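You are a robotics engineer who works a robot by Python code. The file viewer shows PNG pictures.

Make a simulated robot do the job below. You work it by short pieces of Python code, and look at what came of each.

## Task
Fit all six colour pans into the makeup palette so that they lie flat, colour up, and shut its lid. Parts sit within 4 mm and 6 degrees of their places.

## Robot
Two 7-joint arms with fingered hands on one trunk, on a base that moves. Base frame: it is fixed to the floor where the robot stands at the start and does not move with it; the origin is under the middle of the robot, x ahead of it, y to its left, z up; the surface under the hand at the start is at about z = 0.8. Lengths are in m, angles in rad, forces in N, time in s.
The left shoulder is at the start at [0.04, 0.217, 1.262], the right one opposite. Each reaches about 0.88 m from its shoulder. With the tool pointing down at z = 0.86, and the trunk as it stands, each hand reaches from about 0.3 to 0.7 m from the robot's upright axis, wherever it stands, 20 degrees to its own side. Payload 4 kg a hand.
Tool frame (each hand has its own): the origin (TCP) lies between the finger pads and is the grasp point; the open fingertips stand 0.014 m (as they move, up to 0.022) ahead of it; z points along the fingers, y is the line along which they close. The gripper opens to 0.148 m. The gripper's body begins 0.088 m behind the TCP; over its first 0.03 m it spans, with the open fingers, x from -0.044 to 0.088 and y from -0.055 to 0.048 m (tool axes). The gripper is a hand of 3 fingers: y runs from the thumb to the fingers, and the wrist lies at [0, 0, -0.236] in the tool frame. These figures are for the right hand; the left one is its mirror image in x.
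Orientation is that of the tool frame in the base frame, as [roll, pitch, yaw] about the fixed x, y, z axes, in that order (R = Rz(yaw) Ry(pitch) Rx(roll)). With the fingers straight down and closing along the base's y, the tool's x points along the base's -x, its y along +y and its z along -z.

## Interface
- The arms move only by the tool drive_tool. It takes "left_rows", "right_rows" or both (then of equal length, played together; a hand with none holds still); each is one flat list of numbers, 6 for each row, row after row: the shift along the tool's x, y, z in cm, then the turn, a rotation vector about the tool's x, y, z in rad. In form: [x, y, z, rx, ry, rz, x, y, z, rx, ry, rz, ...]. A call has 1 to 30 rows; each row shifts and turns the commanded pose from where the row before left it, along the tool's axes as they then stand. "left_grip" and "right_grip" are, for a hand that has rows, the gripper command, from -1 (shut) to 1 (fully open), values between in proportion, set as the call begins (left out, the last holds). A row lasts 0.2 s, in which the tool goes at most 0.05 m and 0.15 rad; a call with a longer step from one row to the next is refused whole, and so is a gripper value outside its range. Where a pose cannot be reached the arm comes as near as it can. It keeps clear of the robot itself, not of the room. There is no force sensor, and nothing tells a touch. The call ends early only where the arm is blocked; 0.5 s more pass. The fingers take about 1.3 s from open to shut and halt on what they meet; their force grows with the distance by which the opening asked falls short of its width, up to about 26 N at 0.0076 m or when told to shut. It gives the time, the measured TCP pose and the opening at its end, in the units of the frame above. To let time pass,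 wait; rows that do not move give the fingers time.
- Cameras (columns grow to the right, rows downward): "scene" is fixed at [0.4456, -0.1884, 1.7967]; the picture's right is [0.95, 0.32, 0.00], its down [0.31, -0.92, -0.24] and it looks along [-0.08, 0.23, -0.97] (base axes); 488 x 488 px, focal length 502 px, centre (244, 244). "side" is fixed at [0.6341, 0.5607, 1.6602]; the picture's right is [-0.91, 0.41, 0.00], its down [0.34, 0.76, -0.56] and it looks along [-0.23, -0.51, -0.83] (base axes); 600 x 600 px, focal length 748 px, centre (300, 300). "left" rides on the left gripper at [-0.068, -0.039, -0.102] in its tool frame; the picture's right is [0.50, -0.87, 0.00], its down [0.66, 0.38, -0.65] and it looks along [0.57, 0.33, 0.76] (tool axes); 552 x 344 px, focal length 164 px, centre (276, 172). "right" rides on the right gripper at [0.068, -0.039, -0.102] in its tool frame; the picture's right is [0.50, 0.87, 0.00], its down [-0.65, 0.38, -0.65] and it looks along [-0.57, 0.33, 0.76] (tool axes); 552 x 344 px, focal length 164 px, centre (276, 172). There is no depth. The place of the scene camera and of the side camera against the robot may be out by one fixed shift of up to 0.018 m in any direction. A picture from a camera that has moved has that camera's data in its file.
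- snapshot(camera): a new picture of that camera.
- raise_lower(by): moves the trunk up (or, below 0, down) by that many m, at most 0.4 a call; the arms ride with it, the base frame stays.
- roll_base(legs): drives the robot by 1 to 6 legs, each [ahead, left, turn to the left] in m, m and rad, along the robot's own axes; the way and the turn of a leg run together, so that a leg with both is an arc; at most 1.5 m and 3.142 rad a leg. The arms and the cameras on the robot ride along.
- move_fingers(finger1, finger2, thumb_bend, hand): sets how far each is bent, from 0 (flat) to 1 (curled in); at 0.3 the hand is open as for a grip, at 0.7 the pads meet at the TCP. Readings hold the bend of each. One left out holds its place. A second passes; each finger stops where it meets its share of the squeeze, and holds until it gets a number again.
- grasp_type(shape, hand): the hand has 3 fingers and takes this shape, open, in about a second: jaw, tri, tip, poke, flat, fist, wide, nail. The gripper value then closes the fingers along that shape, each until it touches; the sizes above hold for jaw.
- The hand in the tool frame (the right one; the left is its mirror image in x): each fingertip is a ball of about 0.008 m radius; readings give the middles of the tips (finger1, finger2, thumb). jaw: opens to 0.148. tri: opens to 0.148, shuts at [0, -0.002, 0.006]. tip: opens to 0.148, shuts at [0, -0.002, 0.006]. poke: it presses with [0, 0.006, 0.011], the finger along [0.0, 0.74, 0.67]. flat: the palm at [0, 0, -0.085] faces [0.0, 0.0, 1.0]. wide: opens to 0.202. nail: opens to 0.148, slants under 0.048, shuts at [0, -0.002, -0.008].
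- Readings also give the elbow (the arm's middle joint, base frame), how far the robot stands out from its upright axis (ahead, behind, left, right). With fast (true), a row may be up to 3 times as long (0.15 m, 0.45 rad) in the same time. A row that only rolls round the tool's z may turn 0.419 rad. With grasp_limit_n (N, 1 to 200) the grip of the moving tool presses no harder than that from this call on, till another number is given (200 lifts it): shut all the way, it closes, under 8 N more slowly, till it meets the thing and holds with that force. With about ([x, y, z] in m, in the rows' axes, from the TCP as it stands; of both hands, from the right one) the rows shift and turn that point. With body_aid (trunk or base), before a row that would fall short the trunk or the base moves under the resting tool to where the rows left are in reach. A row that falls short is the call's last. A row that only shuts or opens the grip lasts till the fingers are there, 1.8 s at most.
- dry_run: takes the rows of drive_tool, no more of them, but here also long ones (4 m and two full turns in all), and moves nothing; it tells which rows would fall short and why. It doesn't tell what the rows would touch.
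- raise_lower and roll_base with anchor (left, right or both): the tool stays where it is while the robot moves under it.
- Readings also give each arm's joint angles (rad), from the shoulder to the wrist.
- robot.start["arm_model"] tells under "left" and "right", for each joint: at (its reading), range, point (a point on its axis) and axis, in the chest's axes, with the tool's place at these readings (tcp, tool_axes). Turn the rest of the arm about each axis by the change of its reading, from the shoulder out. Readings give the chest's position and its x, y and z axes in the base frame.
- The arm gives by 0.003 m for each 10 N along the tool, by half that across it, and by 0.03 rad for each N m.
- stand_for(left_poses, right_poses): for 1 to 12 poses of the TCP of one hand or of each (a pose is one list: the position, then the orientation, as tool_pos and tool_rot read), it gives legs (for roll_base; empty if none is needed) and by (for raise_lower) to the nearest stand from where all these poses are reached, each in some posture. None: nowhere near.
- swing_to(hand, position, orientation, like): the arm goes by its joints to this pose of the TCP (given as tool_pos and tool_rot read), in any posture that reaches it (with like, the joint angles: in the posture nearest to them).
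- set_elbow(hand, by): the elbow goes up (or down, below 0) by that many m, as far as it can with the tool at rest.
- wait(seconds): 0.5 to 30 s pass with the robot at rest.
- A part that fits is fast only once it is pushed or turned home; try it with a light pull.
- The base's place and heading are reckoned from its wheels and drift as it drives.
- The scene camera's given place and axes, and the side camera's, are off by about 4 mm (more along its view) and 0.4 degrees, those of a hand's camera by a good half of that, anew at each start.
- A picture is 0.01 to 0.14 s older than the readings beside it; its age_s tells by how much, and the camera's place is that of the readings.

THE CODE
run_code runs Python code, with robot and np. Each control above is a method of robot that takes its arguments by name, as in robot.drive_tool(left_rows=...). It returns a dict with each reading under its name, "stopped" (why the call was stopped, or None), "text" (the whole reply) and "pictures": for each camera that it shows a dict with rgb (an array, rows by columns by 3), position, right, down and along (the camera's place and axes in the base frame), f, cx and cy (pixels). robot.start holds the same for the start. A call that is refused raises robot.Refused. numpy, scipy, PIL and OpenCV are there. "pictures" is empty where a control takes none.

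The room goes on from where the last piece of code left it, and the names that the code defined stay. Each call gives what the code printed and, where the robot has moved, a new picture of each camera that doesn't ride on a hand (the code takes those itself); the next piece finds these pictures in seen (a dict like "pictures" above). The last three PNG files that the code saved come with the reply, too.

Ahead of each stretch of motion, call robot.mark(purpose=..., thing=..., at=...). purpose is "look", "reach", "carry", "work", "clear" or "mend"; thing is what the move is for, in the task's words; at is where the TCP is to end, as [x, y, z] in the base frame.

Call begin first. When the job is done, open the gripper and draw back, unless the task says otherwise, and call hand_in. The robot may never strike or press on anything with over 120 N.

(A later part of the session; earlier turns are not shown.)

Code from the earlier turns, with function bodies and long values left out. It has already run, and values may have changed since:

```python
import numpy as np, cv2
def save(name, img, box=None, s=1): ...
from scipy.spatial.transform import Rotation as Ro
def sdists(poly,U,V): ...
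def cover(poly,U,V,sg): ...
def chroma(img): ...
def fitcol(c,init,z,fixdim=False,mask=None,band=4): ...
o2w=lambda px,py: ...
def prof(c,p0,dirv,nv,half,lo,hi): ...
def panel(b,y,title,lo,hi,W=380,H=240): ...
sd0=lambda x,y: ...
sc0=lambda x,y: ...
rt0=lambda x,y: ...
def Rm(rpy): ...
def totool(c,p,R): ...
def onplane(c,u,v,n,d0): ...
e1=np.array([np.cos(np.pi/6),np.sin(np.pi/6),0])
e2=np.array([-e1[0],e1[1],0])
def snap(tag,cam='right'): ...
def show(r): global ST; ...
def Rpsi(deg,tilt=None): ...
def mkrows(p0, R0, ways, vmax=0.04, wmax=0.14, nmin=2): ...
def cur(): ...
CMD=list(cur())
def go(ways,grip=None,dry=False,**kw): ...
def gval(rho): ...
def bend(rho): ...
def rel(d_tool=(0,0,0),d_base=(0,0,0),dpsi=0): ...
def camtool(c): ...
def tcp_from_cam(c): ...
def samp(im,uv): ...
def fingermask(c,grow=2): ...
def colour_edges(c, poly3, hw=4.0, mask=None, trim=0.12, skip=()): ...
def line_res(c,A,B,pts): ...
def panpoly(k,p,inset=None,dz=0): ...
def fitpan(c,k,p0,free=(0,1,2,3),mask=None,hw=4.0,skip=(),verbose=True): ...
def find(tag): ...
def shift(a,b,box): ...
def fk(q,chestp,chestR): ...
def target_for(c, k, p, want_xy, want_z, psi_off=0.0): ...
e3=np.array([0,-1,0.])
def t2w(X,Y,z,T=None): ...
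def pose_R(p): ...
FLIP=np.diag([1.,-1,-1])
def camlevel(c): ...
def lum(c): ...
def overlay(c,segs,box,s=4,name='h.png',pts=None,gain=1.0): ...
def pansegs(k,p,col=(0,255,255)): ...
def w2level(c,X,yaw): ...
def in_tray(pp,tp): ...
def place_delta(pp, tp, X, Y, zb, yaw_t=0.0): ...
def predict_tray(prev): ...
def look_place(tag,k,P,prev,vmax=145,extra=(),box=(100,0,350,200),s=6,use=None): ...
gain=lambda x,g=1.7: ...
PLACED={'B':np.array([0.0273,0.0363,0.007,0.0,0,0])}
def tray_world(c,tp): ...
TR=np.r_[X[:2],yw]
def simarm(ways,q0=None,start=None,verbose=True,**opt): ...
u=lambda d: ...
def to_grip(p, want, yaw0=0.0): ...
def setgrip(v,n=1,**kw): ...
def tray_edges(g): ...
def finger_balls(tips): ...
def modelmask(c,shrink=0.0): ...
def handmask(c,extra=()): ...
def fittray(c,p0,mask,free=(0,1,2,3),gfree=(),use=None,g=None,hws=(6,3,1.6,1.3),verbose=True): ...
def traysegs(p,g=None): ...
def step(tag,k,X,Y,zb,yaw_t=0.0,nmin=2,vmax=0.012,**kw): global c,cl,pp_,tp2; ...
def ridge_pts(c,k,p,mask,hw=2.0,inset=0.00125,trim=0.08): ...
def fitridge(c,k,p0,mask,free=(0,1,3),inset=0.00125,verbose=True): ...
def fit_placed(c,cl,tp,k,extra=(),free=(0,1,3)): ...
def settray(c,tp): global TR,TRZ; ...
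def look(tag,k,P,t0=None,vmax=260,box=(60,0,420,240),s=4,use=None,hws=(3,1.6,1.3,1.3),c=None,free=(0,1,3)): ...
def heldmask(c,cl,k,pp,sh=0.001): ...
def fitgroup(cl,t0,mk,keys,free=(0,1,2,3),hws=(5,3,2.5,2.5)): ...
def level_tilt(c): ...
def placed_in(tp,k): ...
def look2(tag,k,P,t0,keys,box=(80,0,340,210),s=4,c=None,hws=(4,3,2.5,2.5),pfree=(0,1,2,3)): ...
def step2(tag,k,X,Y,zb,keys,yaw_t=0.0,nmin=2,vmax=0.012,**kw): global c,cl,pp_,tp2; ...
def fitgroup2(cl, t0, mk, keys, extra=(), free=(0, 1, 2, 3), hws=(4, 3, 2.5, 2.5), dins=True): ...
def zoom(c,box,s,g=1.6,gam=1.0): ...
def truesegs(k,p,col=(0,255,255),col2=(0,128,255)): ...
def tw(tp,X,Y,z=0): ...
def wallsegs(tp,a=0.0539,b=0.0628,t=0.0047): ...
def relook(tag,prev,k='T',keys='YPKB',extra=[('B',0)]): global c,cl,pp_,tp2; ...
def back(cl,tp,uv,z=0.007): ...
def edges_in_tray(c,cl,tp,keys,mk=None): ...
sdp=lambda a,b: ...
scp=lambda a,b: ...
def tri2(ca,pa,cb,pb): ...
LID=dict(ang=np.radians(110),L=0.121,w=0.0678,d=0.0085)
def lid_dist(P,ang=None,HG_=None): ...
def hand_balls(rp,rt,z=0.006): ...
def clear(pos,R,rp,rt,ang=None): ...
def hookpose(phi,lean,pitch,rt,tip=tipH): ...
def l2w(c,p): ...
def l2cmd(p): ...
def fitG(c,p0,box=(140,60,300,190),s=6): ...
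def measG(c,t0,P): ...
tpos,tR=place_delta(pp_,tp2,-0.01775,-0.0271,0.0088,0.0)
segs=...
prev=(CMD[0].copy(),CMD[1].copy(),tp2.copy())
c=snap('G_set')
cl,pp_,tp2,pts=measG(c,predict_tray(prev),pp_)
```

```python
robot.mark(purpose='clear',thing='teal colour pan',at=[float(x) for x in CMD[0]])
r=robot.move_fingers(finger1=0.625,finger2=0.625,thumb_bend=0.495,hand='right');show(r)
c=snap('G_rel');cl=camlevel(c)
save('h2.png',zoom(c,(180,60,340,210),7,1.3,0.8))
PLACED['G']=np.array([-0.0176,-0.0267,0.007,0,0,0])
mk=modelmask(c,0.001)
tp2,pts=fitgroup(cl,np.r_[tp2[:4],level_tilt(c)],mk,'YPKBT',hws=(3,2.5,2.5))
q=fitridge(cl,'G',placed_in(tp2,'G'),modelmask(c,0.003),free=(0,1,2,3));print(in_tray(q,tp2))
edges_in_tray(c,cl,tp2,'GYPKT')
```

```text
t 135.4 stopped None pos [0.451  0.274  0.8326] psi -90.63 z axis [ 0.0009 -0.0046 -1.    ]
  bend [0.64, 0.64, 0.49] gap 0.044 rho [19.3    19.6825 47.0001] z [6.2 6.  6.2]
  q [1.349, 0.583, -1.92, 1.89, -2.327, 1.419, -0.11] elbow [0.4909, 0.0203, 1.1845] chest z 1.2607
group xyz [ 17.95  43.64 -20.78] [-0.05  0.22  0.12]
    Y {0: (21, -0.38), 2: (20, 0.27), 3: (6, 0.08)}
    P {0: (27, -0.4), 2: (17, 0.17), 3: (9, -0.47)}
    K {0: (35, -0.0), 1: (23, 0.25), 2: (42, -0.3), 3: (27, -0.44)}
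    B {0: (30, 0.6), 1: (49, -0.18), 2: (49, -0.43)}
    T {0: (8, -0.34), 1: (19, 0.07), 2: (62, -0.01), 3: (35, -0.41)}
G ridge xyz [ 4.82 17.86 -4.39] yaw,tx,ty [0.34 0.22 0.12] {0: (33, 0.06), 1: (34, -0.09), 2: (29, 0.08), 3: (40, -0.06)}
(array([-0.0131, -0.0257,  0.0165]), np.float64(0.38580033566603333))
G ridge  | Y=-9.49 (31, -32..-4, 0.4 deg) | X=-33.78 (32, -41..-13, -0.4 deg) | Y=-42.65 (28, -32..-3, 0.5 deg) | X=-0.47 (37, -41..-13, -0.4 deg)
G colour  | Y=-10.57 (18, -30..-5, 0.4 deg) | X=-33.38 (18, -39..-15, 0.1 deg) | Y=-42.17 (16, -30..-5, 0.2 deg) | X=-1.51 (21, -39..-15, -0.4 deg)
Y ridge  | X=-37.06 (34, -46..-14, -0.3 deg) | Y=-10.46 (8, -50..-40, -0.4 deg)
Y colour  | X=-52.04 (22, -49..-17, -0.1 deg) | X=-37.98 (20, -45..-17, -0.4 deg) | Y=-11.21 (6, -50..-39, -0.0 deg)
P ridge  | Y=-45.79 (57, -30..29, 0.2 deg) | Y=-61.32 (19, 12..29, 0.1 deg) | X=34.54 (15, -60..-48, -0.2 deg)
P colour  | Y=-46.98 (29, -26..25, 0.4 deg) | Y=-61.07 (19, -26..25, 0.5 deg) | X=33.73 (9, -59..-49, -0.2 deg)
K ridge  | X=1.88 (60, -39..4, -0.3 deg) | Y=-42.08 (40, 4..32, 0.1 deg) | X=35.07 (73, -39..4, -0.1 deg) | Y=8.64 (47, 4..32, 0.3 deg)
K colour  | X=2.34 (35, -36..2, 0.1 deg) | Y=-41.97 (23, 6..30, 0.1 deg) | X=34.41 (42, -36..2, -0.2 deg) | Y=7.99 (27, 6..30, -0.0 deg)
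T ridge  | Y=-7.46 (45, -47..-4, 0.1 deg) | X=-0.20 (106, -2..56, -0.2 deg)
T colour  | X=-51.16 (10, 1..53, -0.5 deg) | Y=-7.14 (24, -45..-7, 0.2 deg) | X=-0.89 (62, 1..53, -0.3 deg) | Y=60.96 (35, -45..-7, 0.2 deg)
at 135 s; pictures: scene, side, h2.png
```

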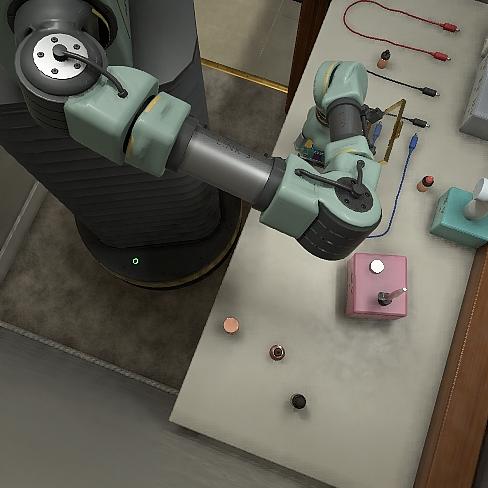

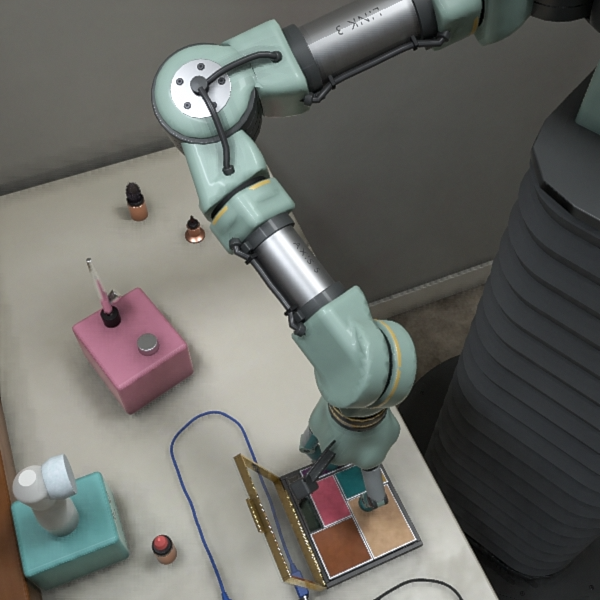

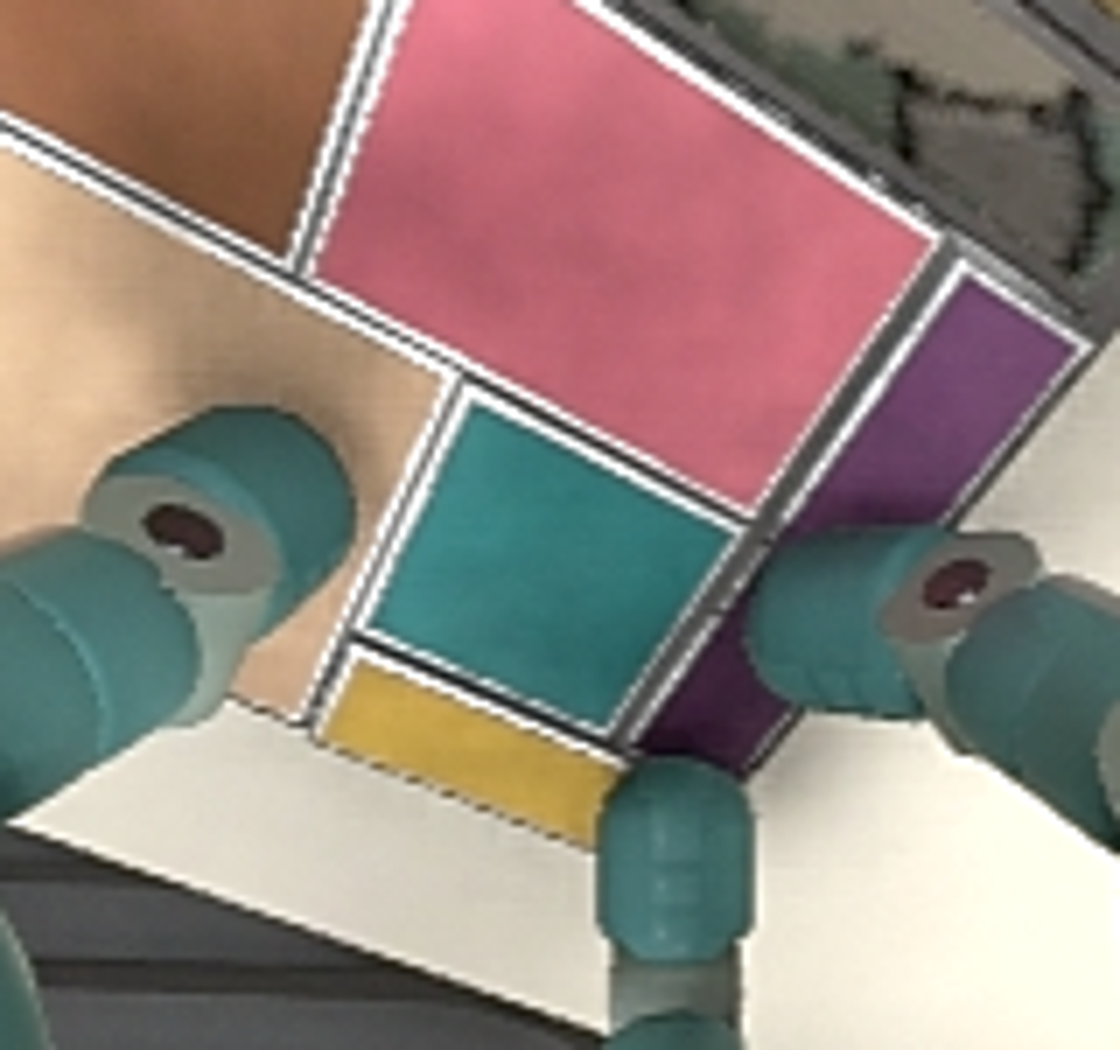

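```python
PLACED['G']=np.array([-0.0172,-0.0262,0.007,0,0,0])
settray(c,tp2)
HG=np.r_[t2w(0.0586,0,0)[:2],0.8112];print(HG)
LID['L']=0.120
def lidpt(th,s,n,y=0):
    a=np.radians(th);return HG+s*np.array([-np.cos(a),0,np.sin(a)])+n*np.array([np.sin(a),0,np.cos(a)])+[0,y,0]
def tight_balls(rp,rt,z=0.006):
    tips=np.array([e1*rp,e2*rp,e3*rt])+[0,0,z];F=finger_balls(tips)
    for j in range(3): F[27*j+18:27*j+27,3]=np.linspace(0.0105,0.0085,9);F[27*j+9:27*j+18,3]=np.linspace(0.012,0.0105,9)
    return F
def lid_dist2(P,th):
    a=np.radians(th);s=np.array([-np.cos(a),0,np.sin(a)]);n=np.array([np.sin(a),0,np.cos(a)]);Q=P-HG;q=np.stack([Q@s,Q[:,1],Q@n],1);out=[]
    for cen,half in(([LID['L']/2,0,LID['d']/2],[LID['L']/2,LID['w'],LID['d']/2]),([LID['L']+0.003,0,0.0085],[0.005,0.018,0.002])):
        e=np.abs(q-cen)-half;out.append(np.linalg.norm(np.clip(e,0,None),axis=1)+np.minimum(e.max(1),0))
    return np.min(out,0)
RHO=0.030;FB=tight_balls(RHO,RHO)
def forkpose(th,tau,s,gap=0.0):
    R=Ro.from_rotvec([0,-np.radians(tau),0]).as_matrix()@Rpsi(180+np.degrees(TR[2]))
    return lidpt(th,s,LID['d']+0.0085+gap)-R@np.array([0,-RHO,0.006]),R
def forkclear(p,R,th):
    W=p+FB[:,:3]@R.T;d=lid_dist2(W,th)-FB[:,3]
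    return d[:54].min()*1000,d[54:].min()*1000
for th,tau in((110,0),(100,0),(90,0),(80,3),(70,7),(60,11),(50,15),(40,18),(30,21),(20,23),(10,25),(0,25)):
    print(th,tau,[(int(s*1000),)+tuple(int(round(v)) for v in forkclear(*forkpose(th,tau,s),th)) for s in(0.108,0.104,0.100,0.096,0.092,0.088,0.084)])
p0=CMD[0].copy()
pI,RI=forkpose(110,0,0.106,0.007);hovL=pI+0.028*np.array([0.25,0,0.97]);print(pI,hovL,forkclear(pI,RI,110),forkclear(hovL,RI,110))
wL=[(np.array([0.462,0.285,0.92]),Rpsi(238)),(np.array([0.51,0.305,0.962]),Rpsi(203)),(hovL+[-0.012,0,0.018],Rpsi(183)),(hovL,RI)]
rows,pp,RR=mkrows(p0+[0,0,0.014],CMD[1],wL,vmax=0.04,wmax=0.14)
for p,R in zip(pp,RR): print(np.round(p,3),clear(p,R,0.03,0.03)[0])
o=simarm(wL+[(pI,RI),forkpose(70,7,0.104),forkpose(30,21,0.095),forkpose(0,25,0.092)])
```

```text
tray world [0.4684 0.316  0.8103] -0.6431537724183596
[0.527  0.3153 0.8112]
110 0 [(108, 17, 0), (104, 17, 0), (100, 17, 0), (96, 17, 0), (92, 17, 0), (88, 17, 0), (84, 17, 0)]
100 0 [(108, 19, 0), (104, 19, 0), (100, 19, 0), (96, 19, 0), (92, 19, 0), (88, 19, 0), (84, 19, 0)]
90 0 [(108, 19, 0), (104, 19, 0), (100, 19, 0), (96, 19, 0), (92, 19, 0), (88, 19, 0), (84, 19, 0)]
80 3 [(108, 19, 0), (104, 19, 0), (100, 19, 0), (96, 19, 0), (92, 19, 0), (88, 19, 0), (84, 19, 0)]
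70 7 [(108, 18, 0), (104, 18, 0), (100, 18, 0), (96, 18, 0), (92, 18, 0), (88, 18, 0), (84, 18, 0)]
60 11 [(108, 17, 0), (104, 17, 0), (100, 16, 0), (96, 16, 0), (92, 16, 0), (88, 15, 0), (84, 15, 0)]
50 15 [(108, 16, 0), (104, 15, 0), (100, 15, 0), (96, 14, 0), (92, 13, 0), (88, 13, 0), (84, 11, 0)]
40 18 [(108, 15, 0), (104, 14, 0), (100, 13, 0), (96, 12, 0), (92, 10, 0), (88, 9, 0), (84, 8, 0)]
30 21 [(108, 15, 0), (104, 13, 0), (100, 11, 0), (96, 9, 0), (92, 8, 0), (88, 6, 0), (84, 5, 0)]
20 23 [(108, 16, 0), (104, 13, 0), (100, 10, 0), (96, 8, 0), (92, 5, 0), (88, 3, 0), (84, 1, 0)]
10 25 [(108, 16, 0), (104, 13, 0), (100, 10, 0), (96, 7, 0), (92, 4, 0), (88, 1, 0), (84, -1, 0)]
0 25 [(108, 15, 0), (104, 12, 0), (100, 9, 0), (96, 6, 0), (92, 4, 0), (88, 0, 0), (84, -4, 0)]
[0.5558 0.3157 0.9086] [0.5628 0.3157 0.9358] (np.float64(9.509459551229854), np.float64(7.000000000000013)) (np.float64(12.220878298453641), np.float64(3.8042602433734207))
[0.452 0.274 0.848] {'f1': 39, 'brush': 194, 'lip': 162, 'f2': 96, 'thumb': 70, 'body': 67, 'wrist': 108, 'cam': 35}
[0.452 0.275 0.858] {'f1': 44, 'brush': 190, 'lip': 166, 'f2': 100, 'thumb': 72, 'body': 71, 'wrist': 116, 'cam': 40}
[0.453 0.277 0.878] {'f1': 53, 'brush': 182, 'lip': 174, 'f2': 106, 'thumb': 74, 'body': 79, 'wrist': 130, 'cam': 52}
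[0.456 0.28  0.896] {'f1': 61, 'brush': 177, 'lip': 183, 'f2': 111, 'thumb': 74, 'body': 88, 'wrist': 144, 'cam': 65}
[0.46  0.283 0.912] {'f1': 67, 'brush': 172, 'lip': 189, 'f2': 113, 'thumb': 71, 'body': 97, 'wrist': 155, 'cam': 78}
[0.464 0.286 0.924] {'f1': 73, 'brush': 170, 'lip': 191, 'f2': 114, 'thumb': 66, 'body': 105, 'wrist': 164, 'cam': 89}
[0.471 0.29  0.937] {'f1': 74, 'brush': 166, 'lip': 186, 'f2': 110, 'thumb': 59, 'body': 112, 'wrist': 172, 'cam': 101}
[0.481 0.295 0.948] {'f1': 72, 'brush': 162, 'lip': 180, 'f2': 104, 'thumb': 52, 'body': 118, 'wrist': 179, 'cam': 111}
[0.494 0.299 0.957] {'f1': 67, 'brush': 157, 'lip': 173, 'f2': 94, 'thumb': 45, 'body': 123, 'wrist': 183, 'cam': 119}
[0.507 0.304 0.962] {'f1': 61, 'brush': 152, 'lip': 164, 'f2': 81, 'thumb': 36, 'body': 125, 'wrist': 184, 'cam': 124}
[0.52  0.309 0.961] {'f1': 53, 'brush': 145, 'lip': 153, 'f2': 67, 'thumb': 27, 'body': 124, 'wrist': 180, 'cam': 124}
[0.535 0.314 0.959] {'f1': 42, 'brush': 137, 'lip': 140, 'f2': 49, 'thumb': 19, 'body': 121, 'wrist': 175, 'cam': 122}
[0.552 0.316 0.953] {'f1': 27, 'brush': 126, 'lip': 123, 'f2': 29, 'thumb': 16, 'body': 115, 'wrist': 167, 'cam': 117}
[0.563 0.316 0.936] {'f1': 11, 'brush': 112, 'lip': 104, 'f2': 10, 'thumb': 8, 'body': 98, 'wrist': 150, 'cam': 102}
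q end [ 1.2189  0.3156 -1.9929  2.0448 -3.0784  1.9499  1.7493] 
q min [ 1.2189  0.3156 -1.9929  1.4895 -3.0784  1.413  -0.1282] 
q max [ 1.482   0.606  -1.5967  2.0865 -2.2156  1.9499  1.7493] 
elbow end [0.4684 0.1084 1.1275] elbow min y 0.014 min z 1.127
at 135 s; pictures: none, as the robot has not moved
```

```python
TR=np.array([0.4700,0.3178,np.radians(-0.65)])
HG=np.r_[t2w(0.0586,0,0)[:2],0.8112]
RHO=0.027;FB=tight_balls(RHO,RHO)
pI,RI=forkpose(110,0,0.106,0.006);hovL=pI+0.040*np.array([0.22,0,0.975]);print(pI,hovL,forkclear(pI,RI,110),forkclear(hovL,RI,110))
robot.mark(purpose='clear',thing='teal colour pan',at=[float(x) for x in CMD[0]+[0,0,0.016]])
go([rel(d_base=(0,0,0.016))],vmax=0.012,nmin=2)
robot.mark(purpose='reach',thing='palette lid',at=[float(x) for x in pI])
wL=[(np.array([0.464,0.287,0.922]),Rpsi(238)),(np.array([0.512,0.306,0.964]),Rpsi(203)),(hovL+[-0.014,0,0.012],Rpsi(184)),(hovL,RI)]
go(wL,vmax=0.04,wmax=0.14,grip=gval(RHO),grasp_limit_n=200)
c=snap('L_hover');cl=camlevel(c)
def lidsegs(th,col=(255,0,255)):
    out=[];w=LID['w'];L=LID['L'];d=LID['d']
    for n in(0,d):
        Q=[lidpt(th,s,n,y) for s,y in((0,w),(L,w),(L,-w),(0,-w))];out+=[(Q[i],Q[(i+1)%4],col if n==0 else (0,255,255)) for i in range(4)]
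    return out
overlay(c,lidsegs(110),(0,0,552,300),2,gain=1.2)
```

```text
[0.5595 0.3174 0.9089] [0.5683 0.3174 0.9479] (np.float64(6.305836965490773), np.float64(5.999999999999971)) (np.float64(14.664224440819014), np.float64(10.657505058489589))
t 136.7 stopped None pos [0.4499 0.2751 0.8486] psi -90.63 z axis [ 0.0009 -0.0046 -1.    ]
  bend [0.62, 0.62, 0.49] gap 0.0463 rho [22.2434 22.5424 47.0001] z [6.2 6.1 6.2]
  q [1.381, 0.588, -1.911, 1.918, -2.309, 1.445, -0.11] elbow [0.4939, 0.0175, 1.1912] chest z 1.2607
  rows 3 err mm [-1.8012  1.4868 -1.3396] rot deg [-0.2638 -0.0541  0.1484]
t 139.8 stopped None pos [0.568  0.317  0.9456] psi 179.41 z axis [-0.0037 -0.008  -1.    ]
  bend [0.6, 0.6, 0.59] gap 0.0382 rho [25.8861 26.8173 26.4002] z [6.3 5.7 5.9]
  q [1.433, 0.524, -1.593, 1.506, -2.238, 1.778, 0.895] elbow [0.4986, 0.0485, 1.2164] chest z 1.2607
  rows 13 err mm [-0.265  -0.4415 -2.341 ] rot deg [-0.4561  0.2108  0.0645]
at 140 s; pictures: scene, side, h.png
```

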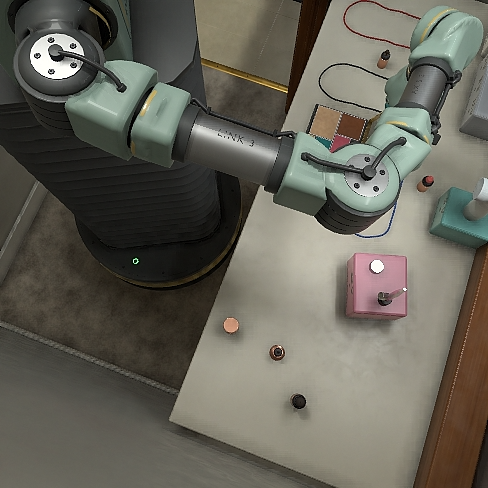

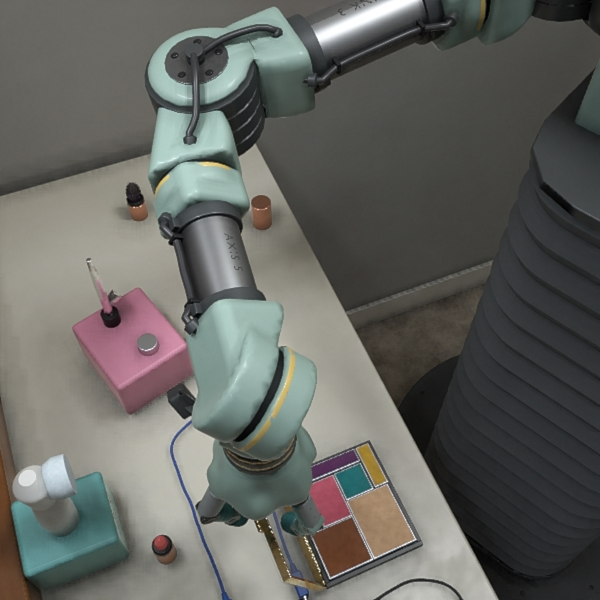

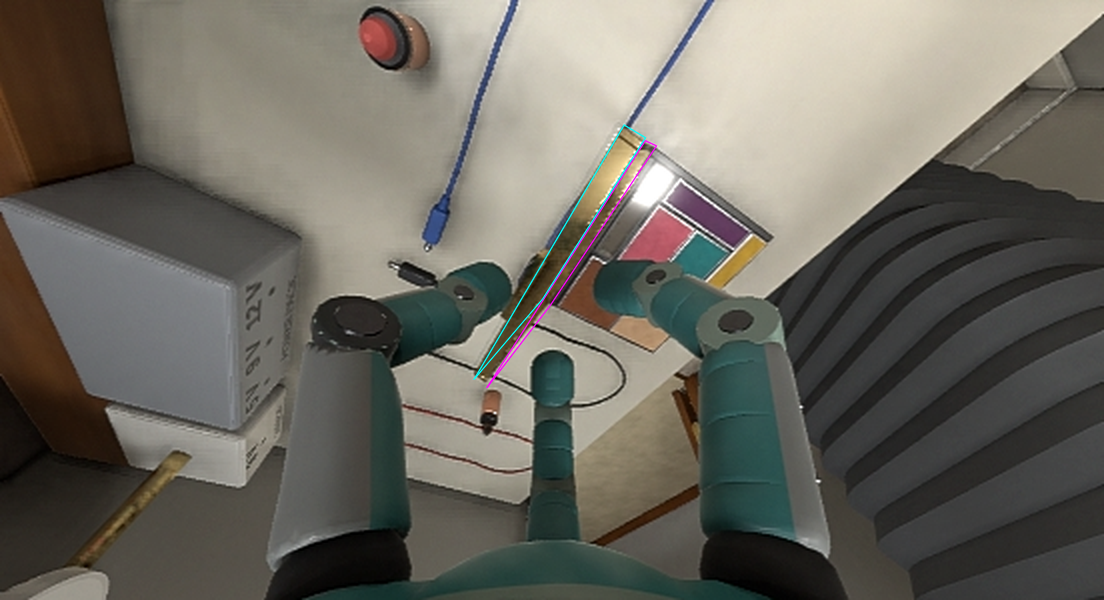

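```python
s2=robot.snapshot(camera='side')['pictures']['side']
save('sd.png',s2['rgb'],(290,425,440,600),6)
overlay(c,lidsegs(110),(215,50,400,200),6,gain=1.3)
def arcways(ths,s=0.104):
    out=[]
    for th in ths:
        tau=np.interp(th,[0,20,40,70,90,110],[22,21,17,8,2,0]);ss=np.interp(th,[0,20,40,70,110],[0.096,0.096,0.100,0.104,0.106])
        out.append(forkpose(th,tau,ss))
    return out
for th,w in zip(range(110,-1,-10),arcways(range(110,-1,-10))): print(th,np.round(w[0],4),np.round(forkclear(*w,th),1))
go([(pI,RI)]+arcways(range(110,-1,-10)),dry=True,vmax=0.02)
```

```text
110 [0.5538 0.3174 0.911 ] [12.3  0. ]
100 [0.5366 0.3174 0.9177] [14. -0.]
90 [0.5184 0.3174 0.9213] [14.7  0. ]
80 [0.4998 0.3174 0.9207] [14.6 -0. ]
70 [0.4814 0.3174 0.9169] [13.9 -0. ]
60 [0.4643 0.3174 0.9094] [12.3 -0. ]
50 [0.4488 0.3174 0.899 ] [10.2  0. ]
40 [0.4353 0.3174 0.8863] [8.1 0. ]
30 [0.4247 0.3174 0.8718] [5.5 0. ]
20 [0.4168 0.3174 0.8559] [2.8 0. ]
10 [0.4097 0.3174 0.8403] [2.6 0. ]
0 [0.4053 0.3174 0.8236] [0.5 0. ]
14 rows every row is in reach
right fingertips at the last pose, as now bent (base frame): [[0.394, 0.295, 0.812], [0.395, 0.341, 0.812], [0.432, 0.318, 0.827]]
at 140 s; pictures: scene, side, sd.png, h.png
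```

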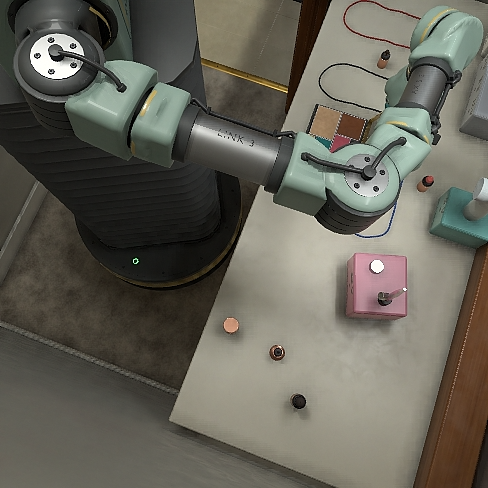

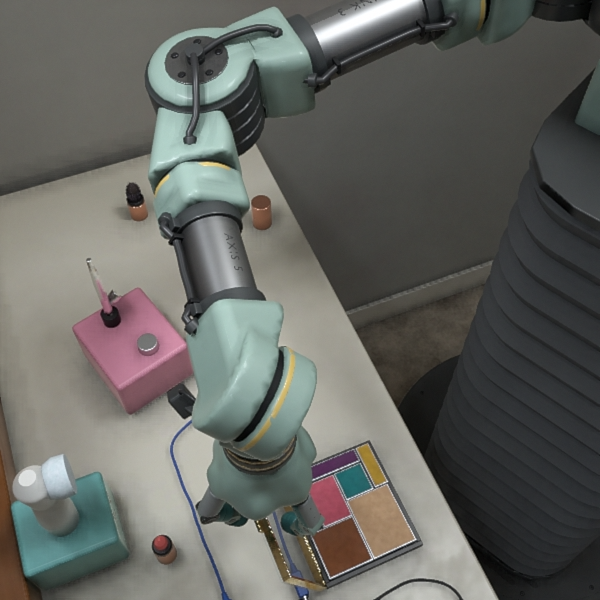

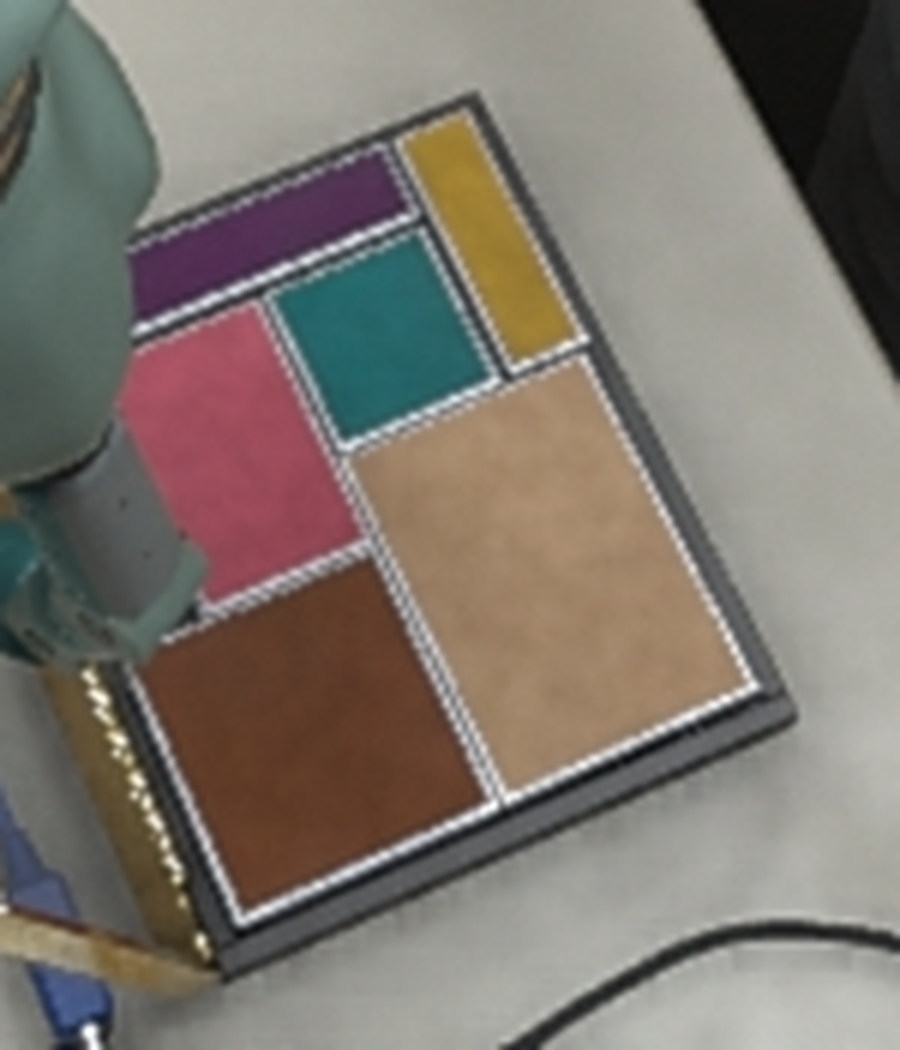

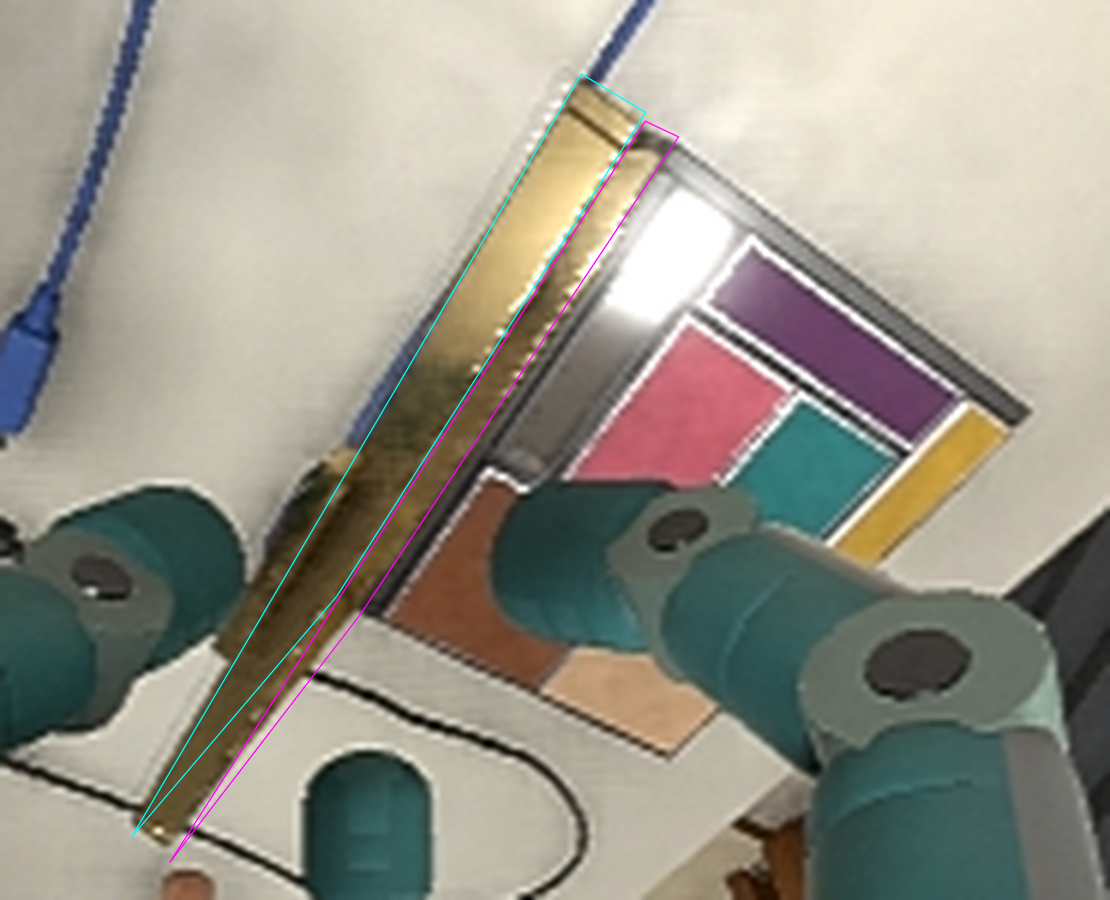

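```python
dz=np.array([0,0,0.0015])
w=[(forkpose(110,0,0.128,0.0055)[0]+dz,RI),(forkpose(110,0,0.108,0.004)[0]+dz,RI)]
arc=[(p+dz,R) for p,R in arcways([106,98,90,80,70,60])]
go(w,vmax=0.012,nmin=3)
robot.mark(purpose='work',thing='palette lid',at=[float(x) for x in forkpose(0,22,0.100)[0]])
go(arc,vmax=0.012,wmax=0.06)
c=snap('L_60');cl=camlevel(c)
overlay(c,lidsegs(60),(100,0,460,260),3,gain=1.2)
```

```text
t 141.2 stopped None pos [0.5577 0.3184 0.9127] psi 179.36 z axis [-0.0017 -0.007  -1.    ]
  bend [0.6, 0.6, 0.59] gap 0.0383 rho [25.8861 26.8173 26.4002] z [6.3 5.7 5.9]
  q [1.368, 0.517, -1.6, 1.513, -2.271, 1.726, 0.941] elbow [0.4952, 0.0473, 1.1913] chest z 1.2607
  rows 5 err mm [-0.5697  0.9585 -0.3044] rot deg [-0.4     0.0958  0.0078]
t 143.7 stopped None pos [0.4638 0.3181 0.9092] psi 179.29 z axis [ 0.1894 -0.0013 -0.9819]
  bend [0.6, 0.6, 0.6] gap 0.037 rho [25.8861 26.8173 26.4002] z [6.3 5.7 5.9]
  q [1.354, 0.504, -1.695, 1.988, -2.597, 1.836, 1.41] elbow [0.4902, 0.0503, 1.1887] chest z 1.2607
  rows 10 err mm [-0.5382  0.6585 -1.6502] rot deg [-0.0658  0.0799 -0.061 ]
at 144 s; pictures: scene, side, h.png
```

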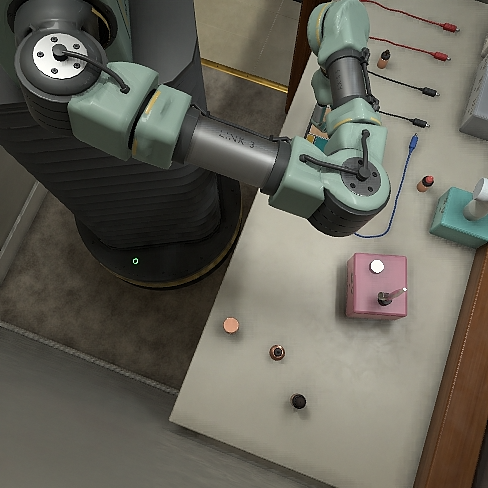

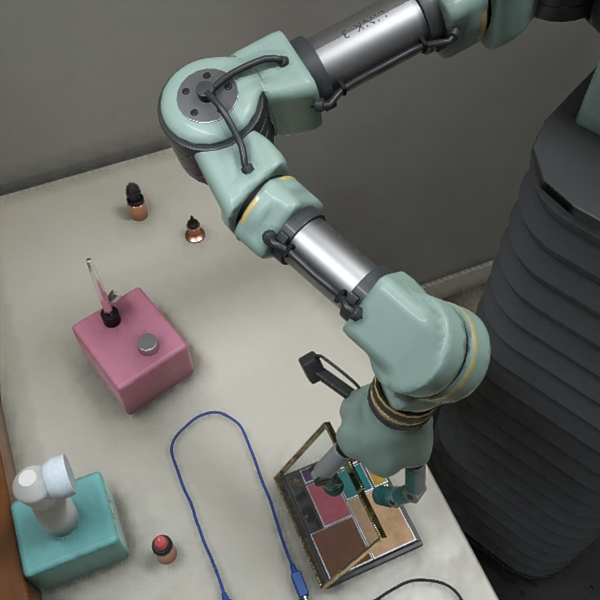

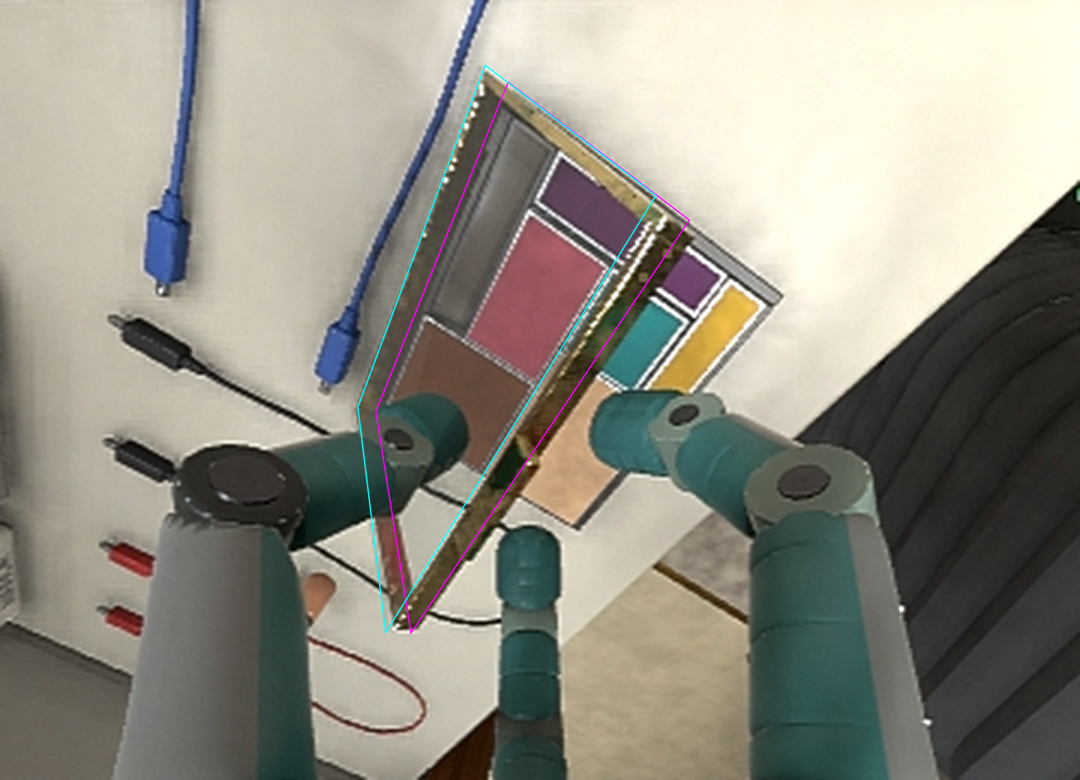

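```python
arc=[]
for th,tau,s,sp in((50,12,0.104,1),(40,13,0.104,1),(30,14,0.104,1),(20,14,0.105,1),(10,14,0.106,0.8),(5,14,0.106,0.55),(2,14,0.106,0.35)):
    p,R=forkpose(th,tau,s);print(th,np.round(forkclear(p,R,th),1));arc.append((p+dz,R,sp))
go(arc,vmax=0.014,wmax=0.06)
c=snap('L_2');cl=camlevel(c)
overlay(c,lidsegs(2),(60,0,420,260),3,gain=1.2)
save('h2.png',zoom(c,(60,0,420,260),3,1.3,0.8))
s2=robot.snapshot(camera='side')['pictures']['side']
save('sd.png',s2['rgb'],(260,425,440,600),5)
```

```text
50 [10.2  0. ]
40 [8.7 0. ]
30 [ 8.5 -0. ]
20 [8.4 0. ]
10 [8.4 0. ]
5 [ 8.8 -0. ]
2 [9.2 0. ]
t 146.2 stopped None pos [0.3954 0.3179 0.831 ] psi 179.23 z axis [ 0.2421 -0.0063 -0.9702]
  bend [0.6, 0.6, 0.6] gap 0.037 rho [25.8861 26.8173 26.4002] z [6.3 5.7 5.9]
  q [1.297, 0.356, -1.974, 2.04, -2.761, 1.721, 1.787] elbow [0.4785, 0.0984, 1.1583] chest z 1.2657
  rows 11 err mm [-0.2063  0.4585 -1.6793] rot deg [-0.3293 -0.0108 -0.1831]
at 146 s; pictures: scene, side, h.png, h2.png, sd.png
```

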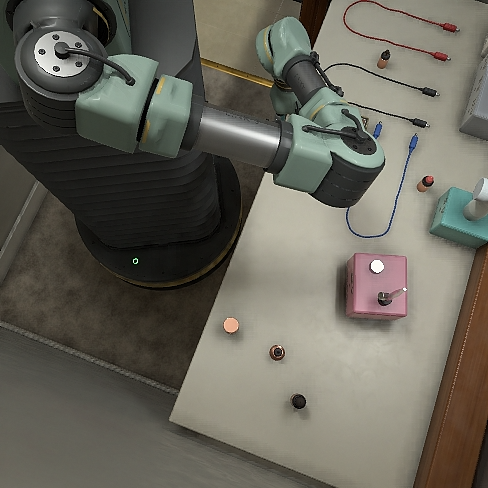

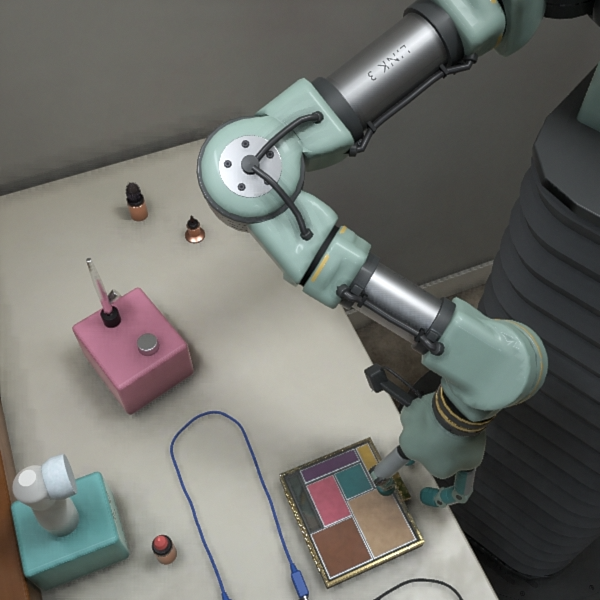

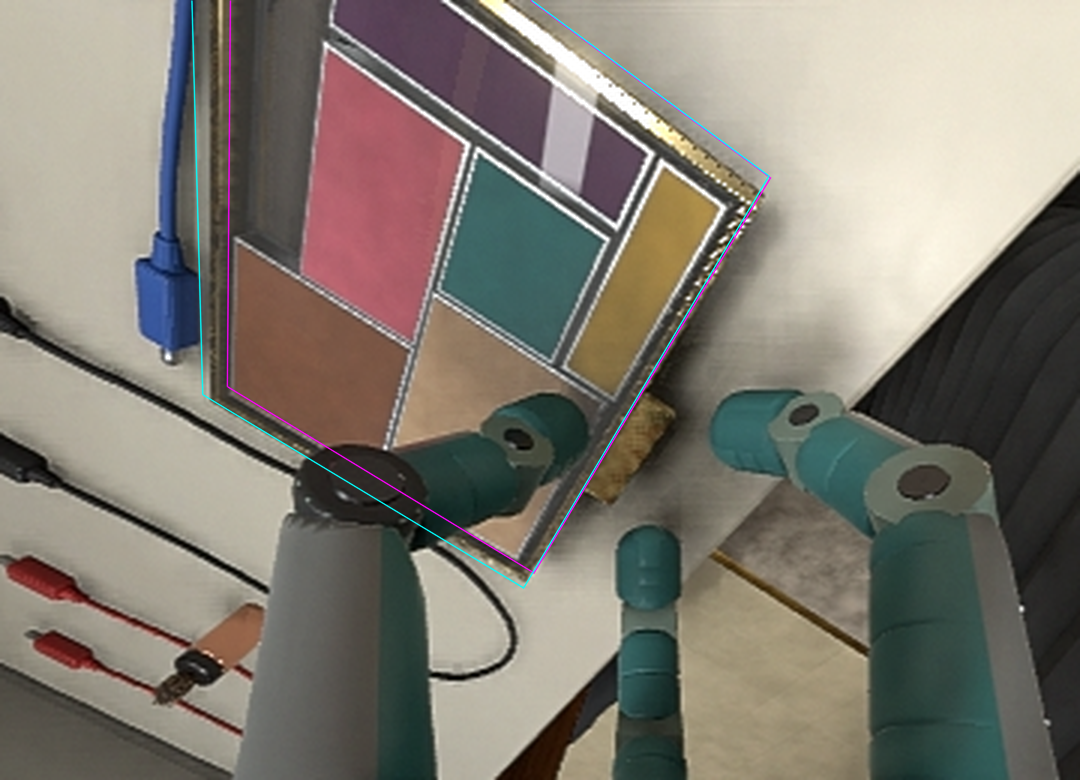

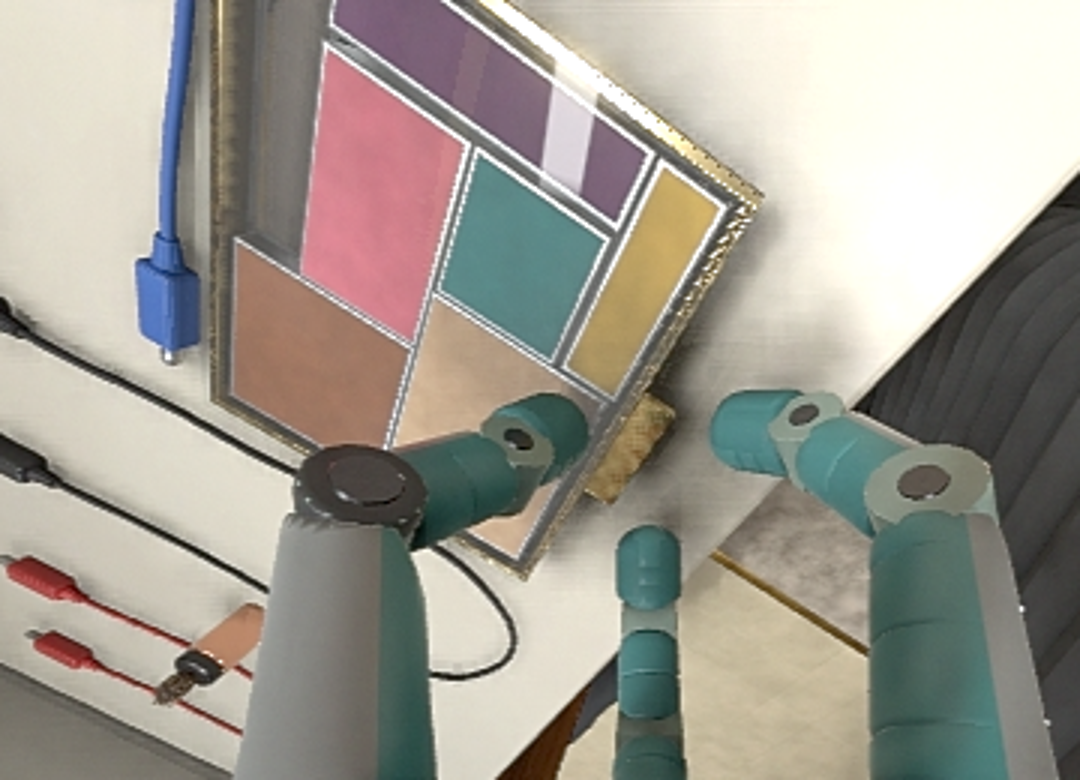

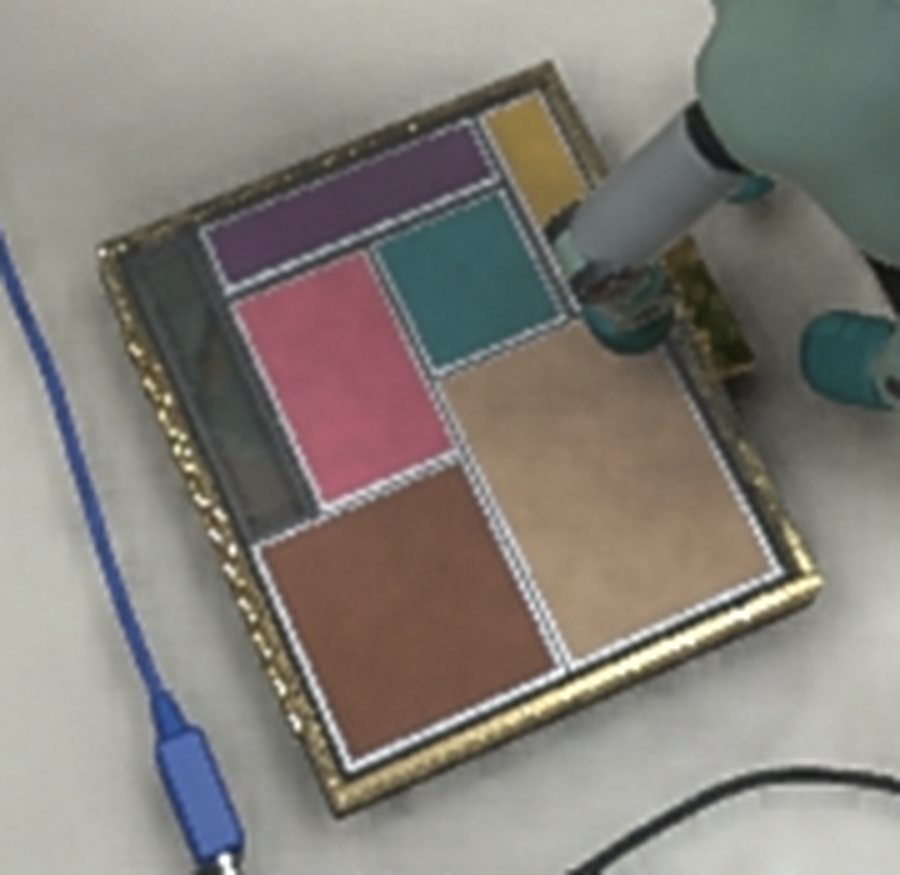

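```python
sdA=s2['rgb'].copy()
def handpose(c,t0):
    cl=camlevel(c);mk=modelmask(c,0.0)
    tp,pts=fitgroup(cl,t0,mk,'YPKBG',free=range(6),hws=(4,3,2.5,2.5))
    d=pose_R(tp).T@(FLIP@c['tips'][2]-tp[:3]);print('thumb centre in tray frame',d*1000);return tp
def t0_from(c):
    tp,tR=tcp_from_cam(c);R=FLIP@tR.T@Ro.from_rotvec([0,0,TR[2]]).as_matrix()
    n=R[:,2];rv=np.cross([0,0,1],n);rv=rv/np.linalg.norm(rv)*np.arccos(n[2]);Rz=Ro.from_rotvec(rv).as_matrix().T@R
    return np.r_[FLIP@tR.T@(np.array([TR[0],TR[1],0.8103])-tp),np.arctan2(Rz[1,0],Rz[0,0]),rv[:2]]
tA=handpose(c,t0_from(c))
go([rel(d_base=(0,0,-0.005))],vmax=0.002,nmin=3)
c=snap('L_press');tB=handpose(c,t0_from(c))
s2=robot.snapshot(camera='side')['pictures']['side'];sdB=s2['rgb'].copy()
for nm,box in(('lid front-left corner',(408,530,432,556)),('lid front-right',(360,430,380,446)),('pans',(320,520,390,560)),('hinge corner',(318,572,340,594))): print(nm,shift(sdA,sdB,box))
save('sd.png',np.hstack([a[500:600,340:440] for a in(sdA,sdB)]),None,6)
save('h2.png',np.hstack([zoom(find(t),(200,30,330,210),4,1.3,0.8) for t in('L_2','L_press')]))
```

```text
group xyz [ -1.38  65.62 -37.39] [ 90.01 -13.61  -0.7 ]
    Y {0: (36, -0.19), 1: (11, -0.17), 2: (37, 0.15), 3: (9, 0.32)}
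    P {0: (52, -0.27), 1: (12, 1.11), 2: (40, -0.03), 3: (2, 0.38)}
    K {0: (34, -0.03), 1: (28, 0.06), 2: (38, -0.02), 3: (21, -0.06)}
    B {0: (16, 0.1), 1: (9, 0.63), 2: (34, -0.3), 3: (25, -0.14)}
    G {0: (21, -0.22), 1: (21, 0.14), 2: (25, -0.28), 3: (23, -0.05)}
thumb centre in tray frame [-45.523   -1.7966  21.3638]
t 147.3 stopped None pos [0.3958 0.3182 0.8282] psi 179.24 z axis [ 0.245  -0.0074 -0.9695]
  bend [0.6, 0.6, 0.6] gap 0.0375 rho [25.8861 26.8173 26.4002] z [6.3 5.7 5.9]
  q [1.29, 0.354, -1.977, 2.035, -2.772, 1.719, 1.791] elbow [0.4793, 0.0978, 1.1533] chest z 1.2648
  rows 4 err mm [0.1937 0.7585 0.5207] rot deg [-0.3888 -0.182  -0.183 ]
group xyz [ -1.52  66.65 -34.68] [ 90.01 -13.53  -0.83]
    Y {0: (37, -0.18), 1: (11, -0.24), 2: (38, 0.1), 3: (9, 0.27)}
    P {0: (61, -0.22), 1: (12, 1.24), 2: (38, 0.06), 3: (1, 0.44)}
    K {0: (34, 0.01), 1: (29, -0.0), 2: (39, -0.02), 3: (22, -0.08)}
    B {0: (17, 0.05), 1: (9, 0.76), 2: (34, -0.35), 3: (25, -0.06)}
    G {0: (22, -0.18), 1: (22, 0.14), 2: (26, -0.34), 3: (23, 0.05)}
thumb centre in tray frame [-45.8648  -1.9631  18.5394]
lid front-left corner (array([0.05, 0.  ]), 0.993)
lid front-right (array([ 0.05, -0.08]), 0.999)
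pans (array([-0.01, -0.08]), 0.994)
hinge corner (array([ 0.01, -0.01]), 0.986)
at 147 s; pictures: scene, side, sd.png, h2.png
```

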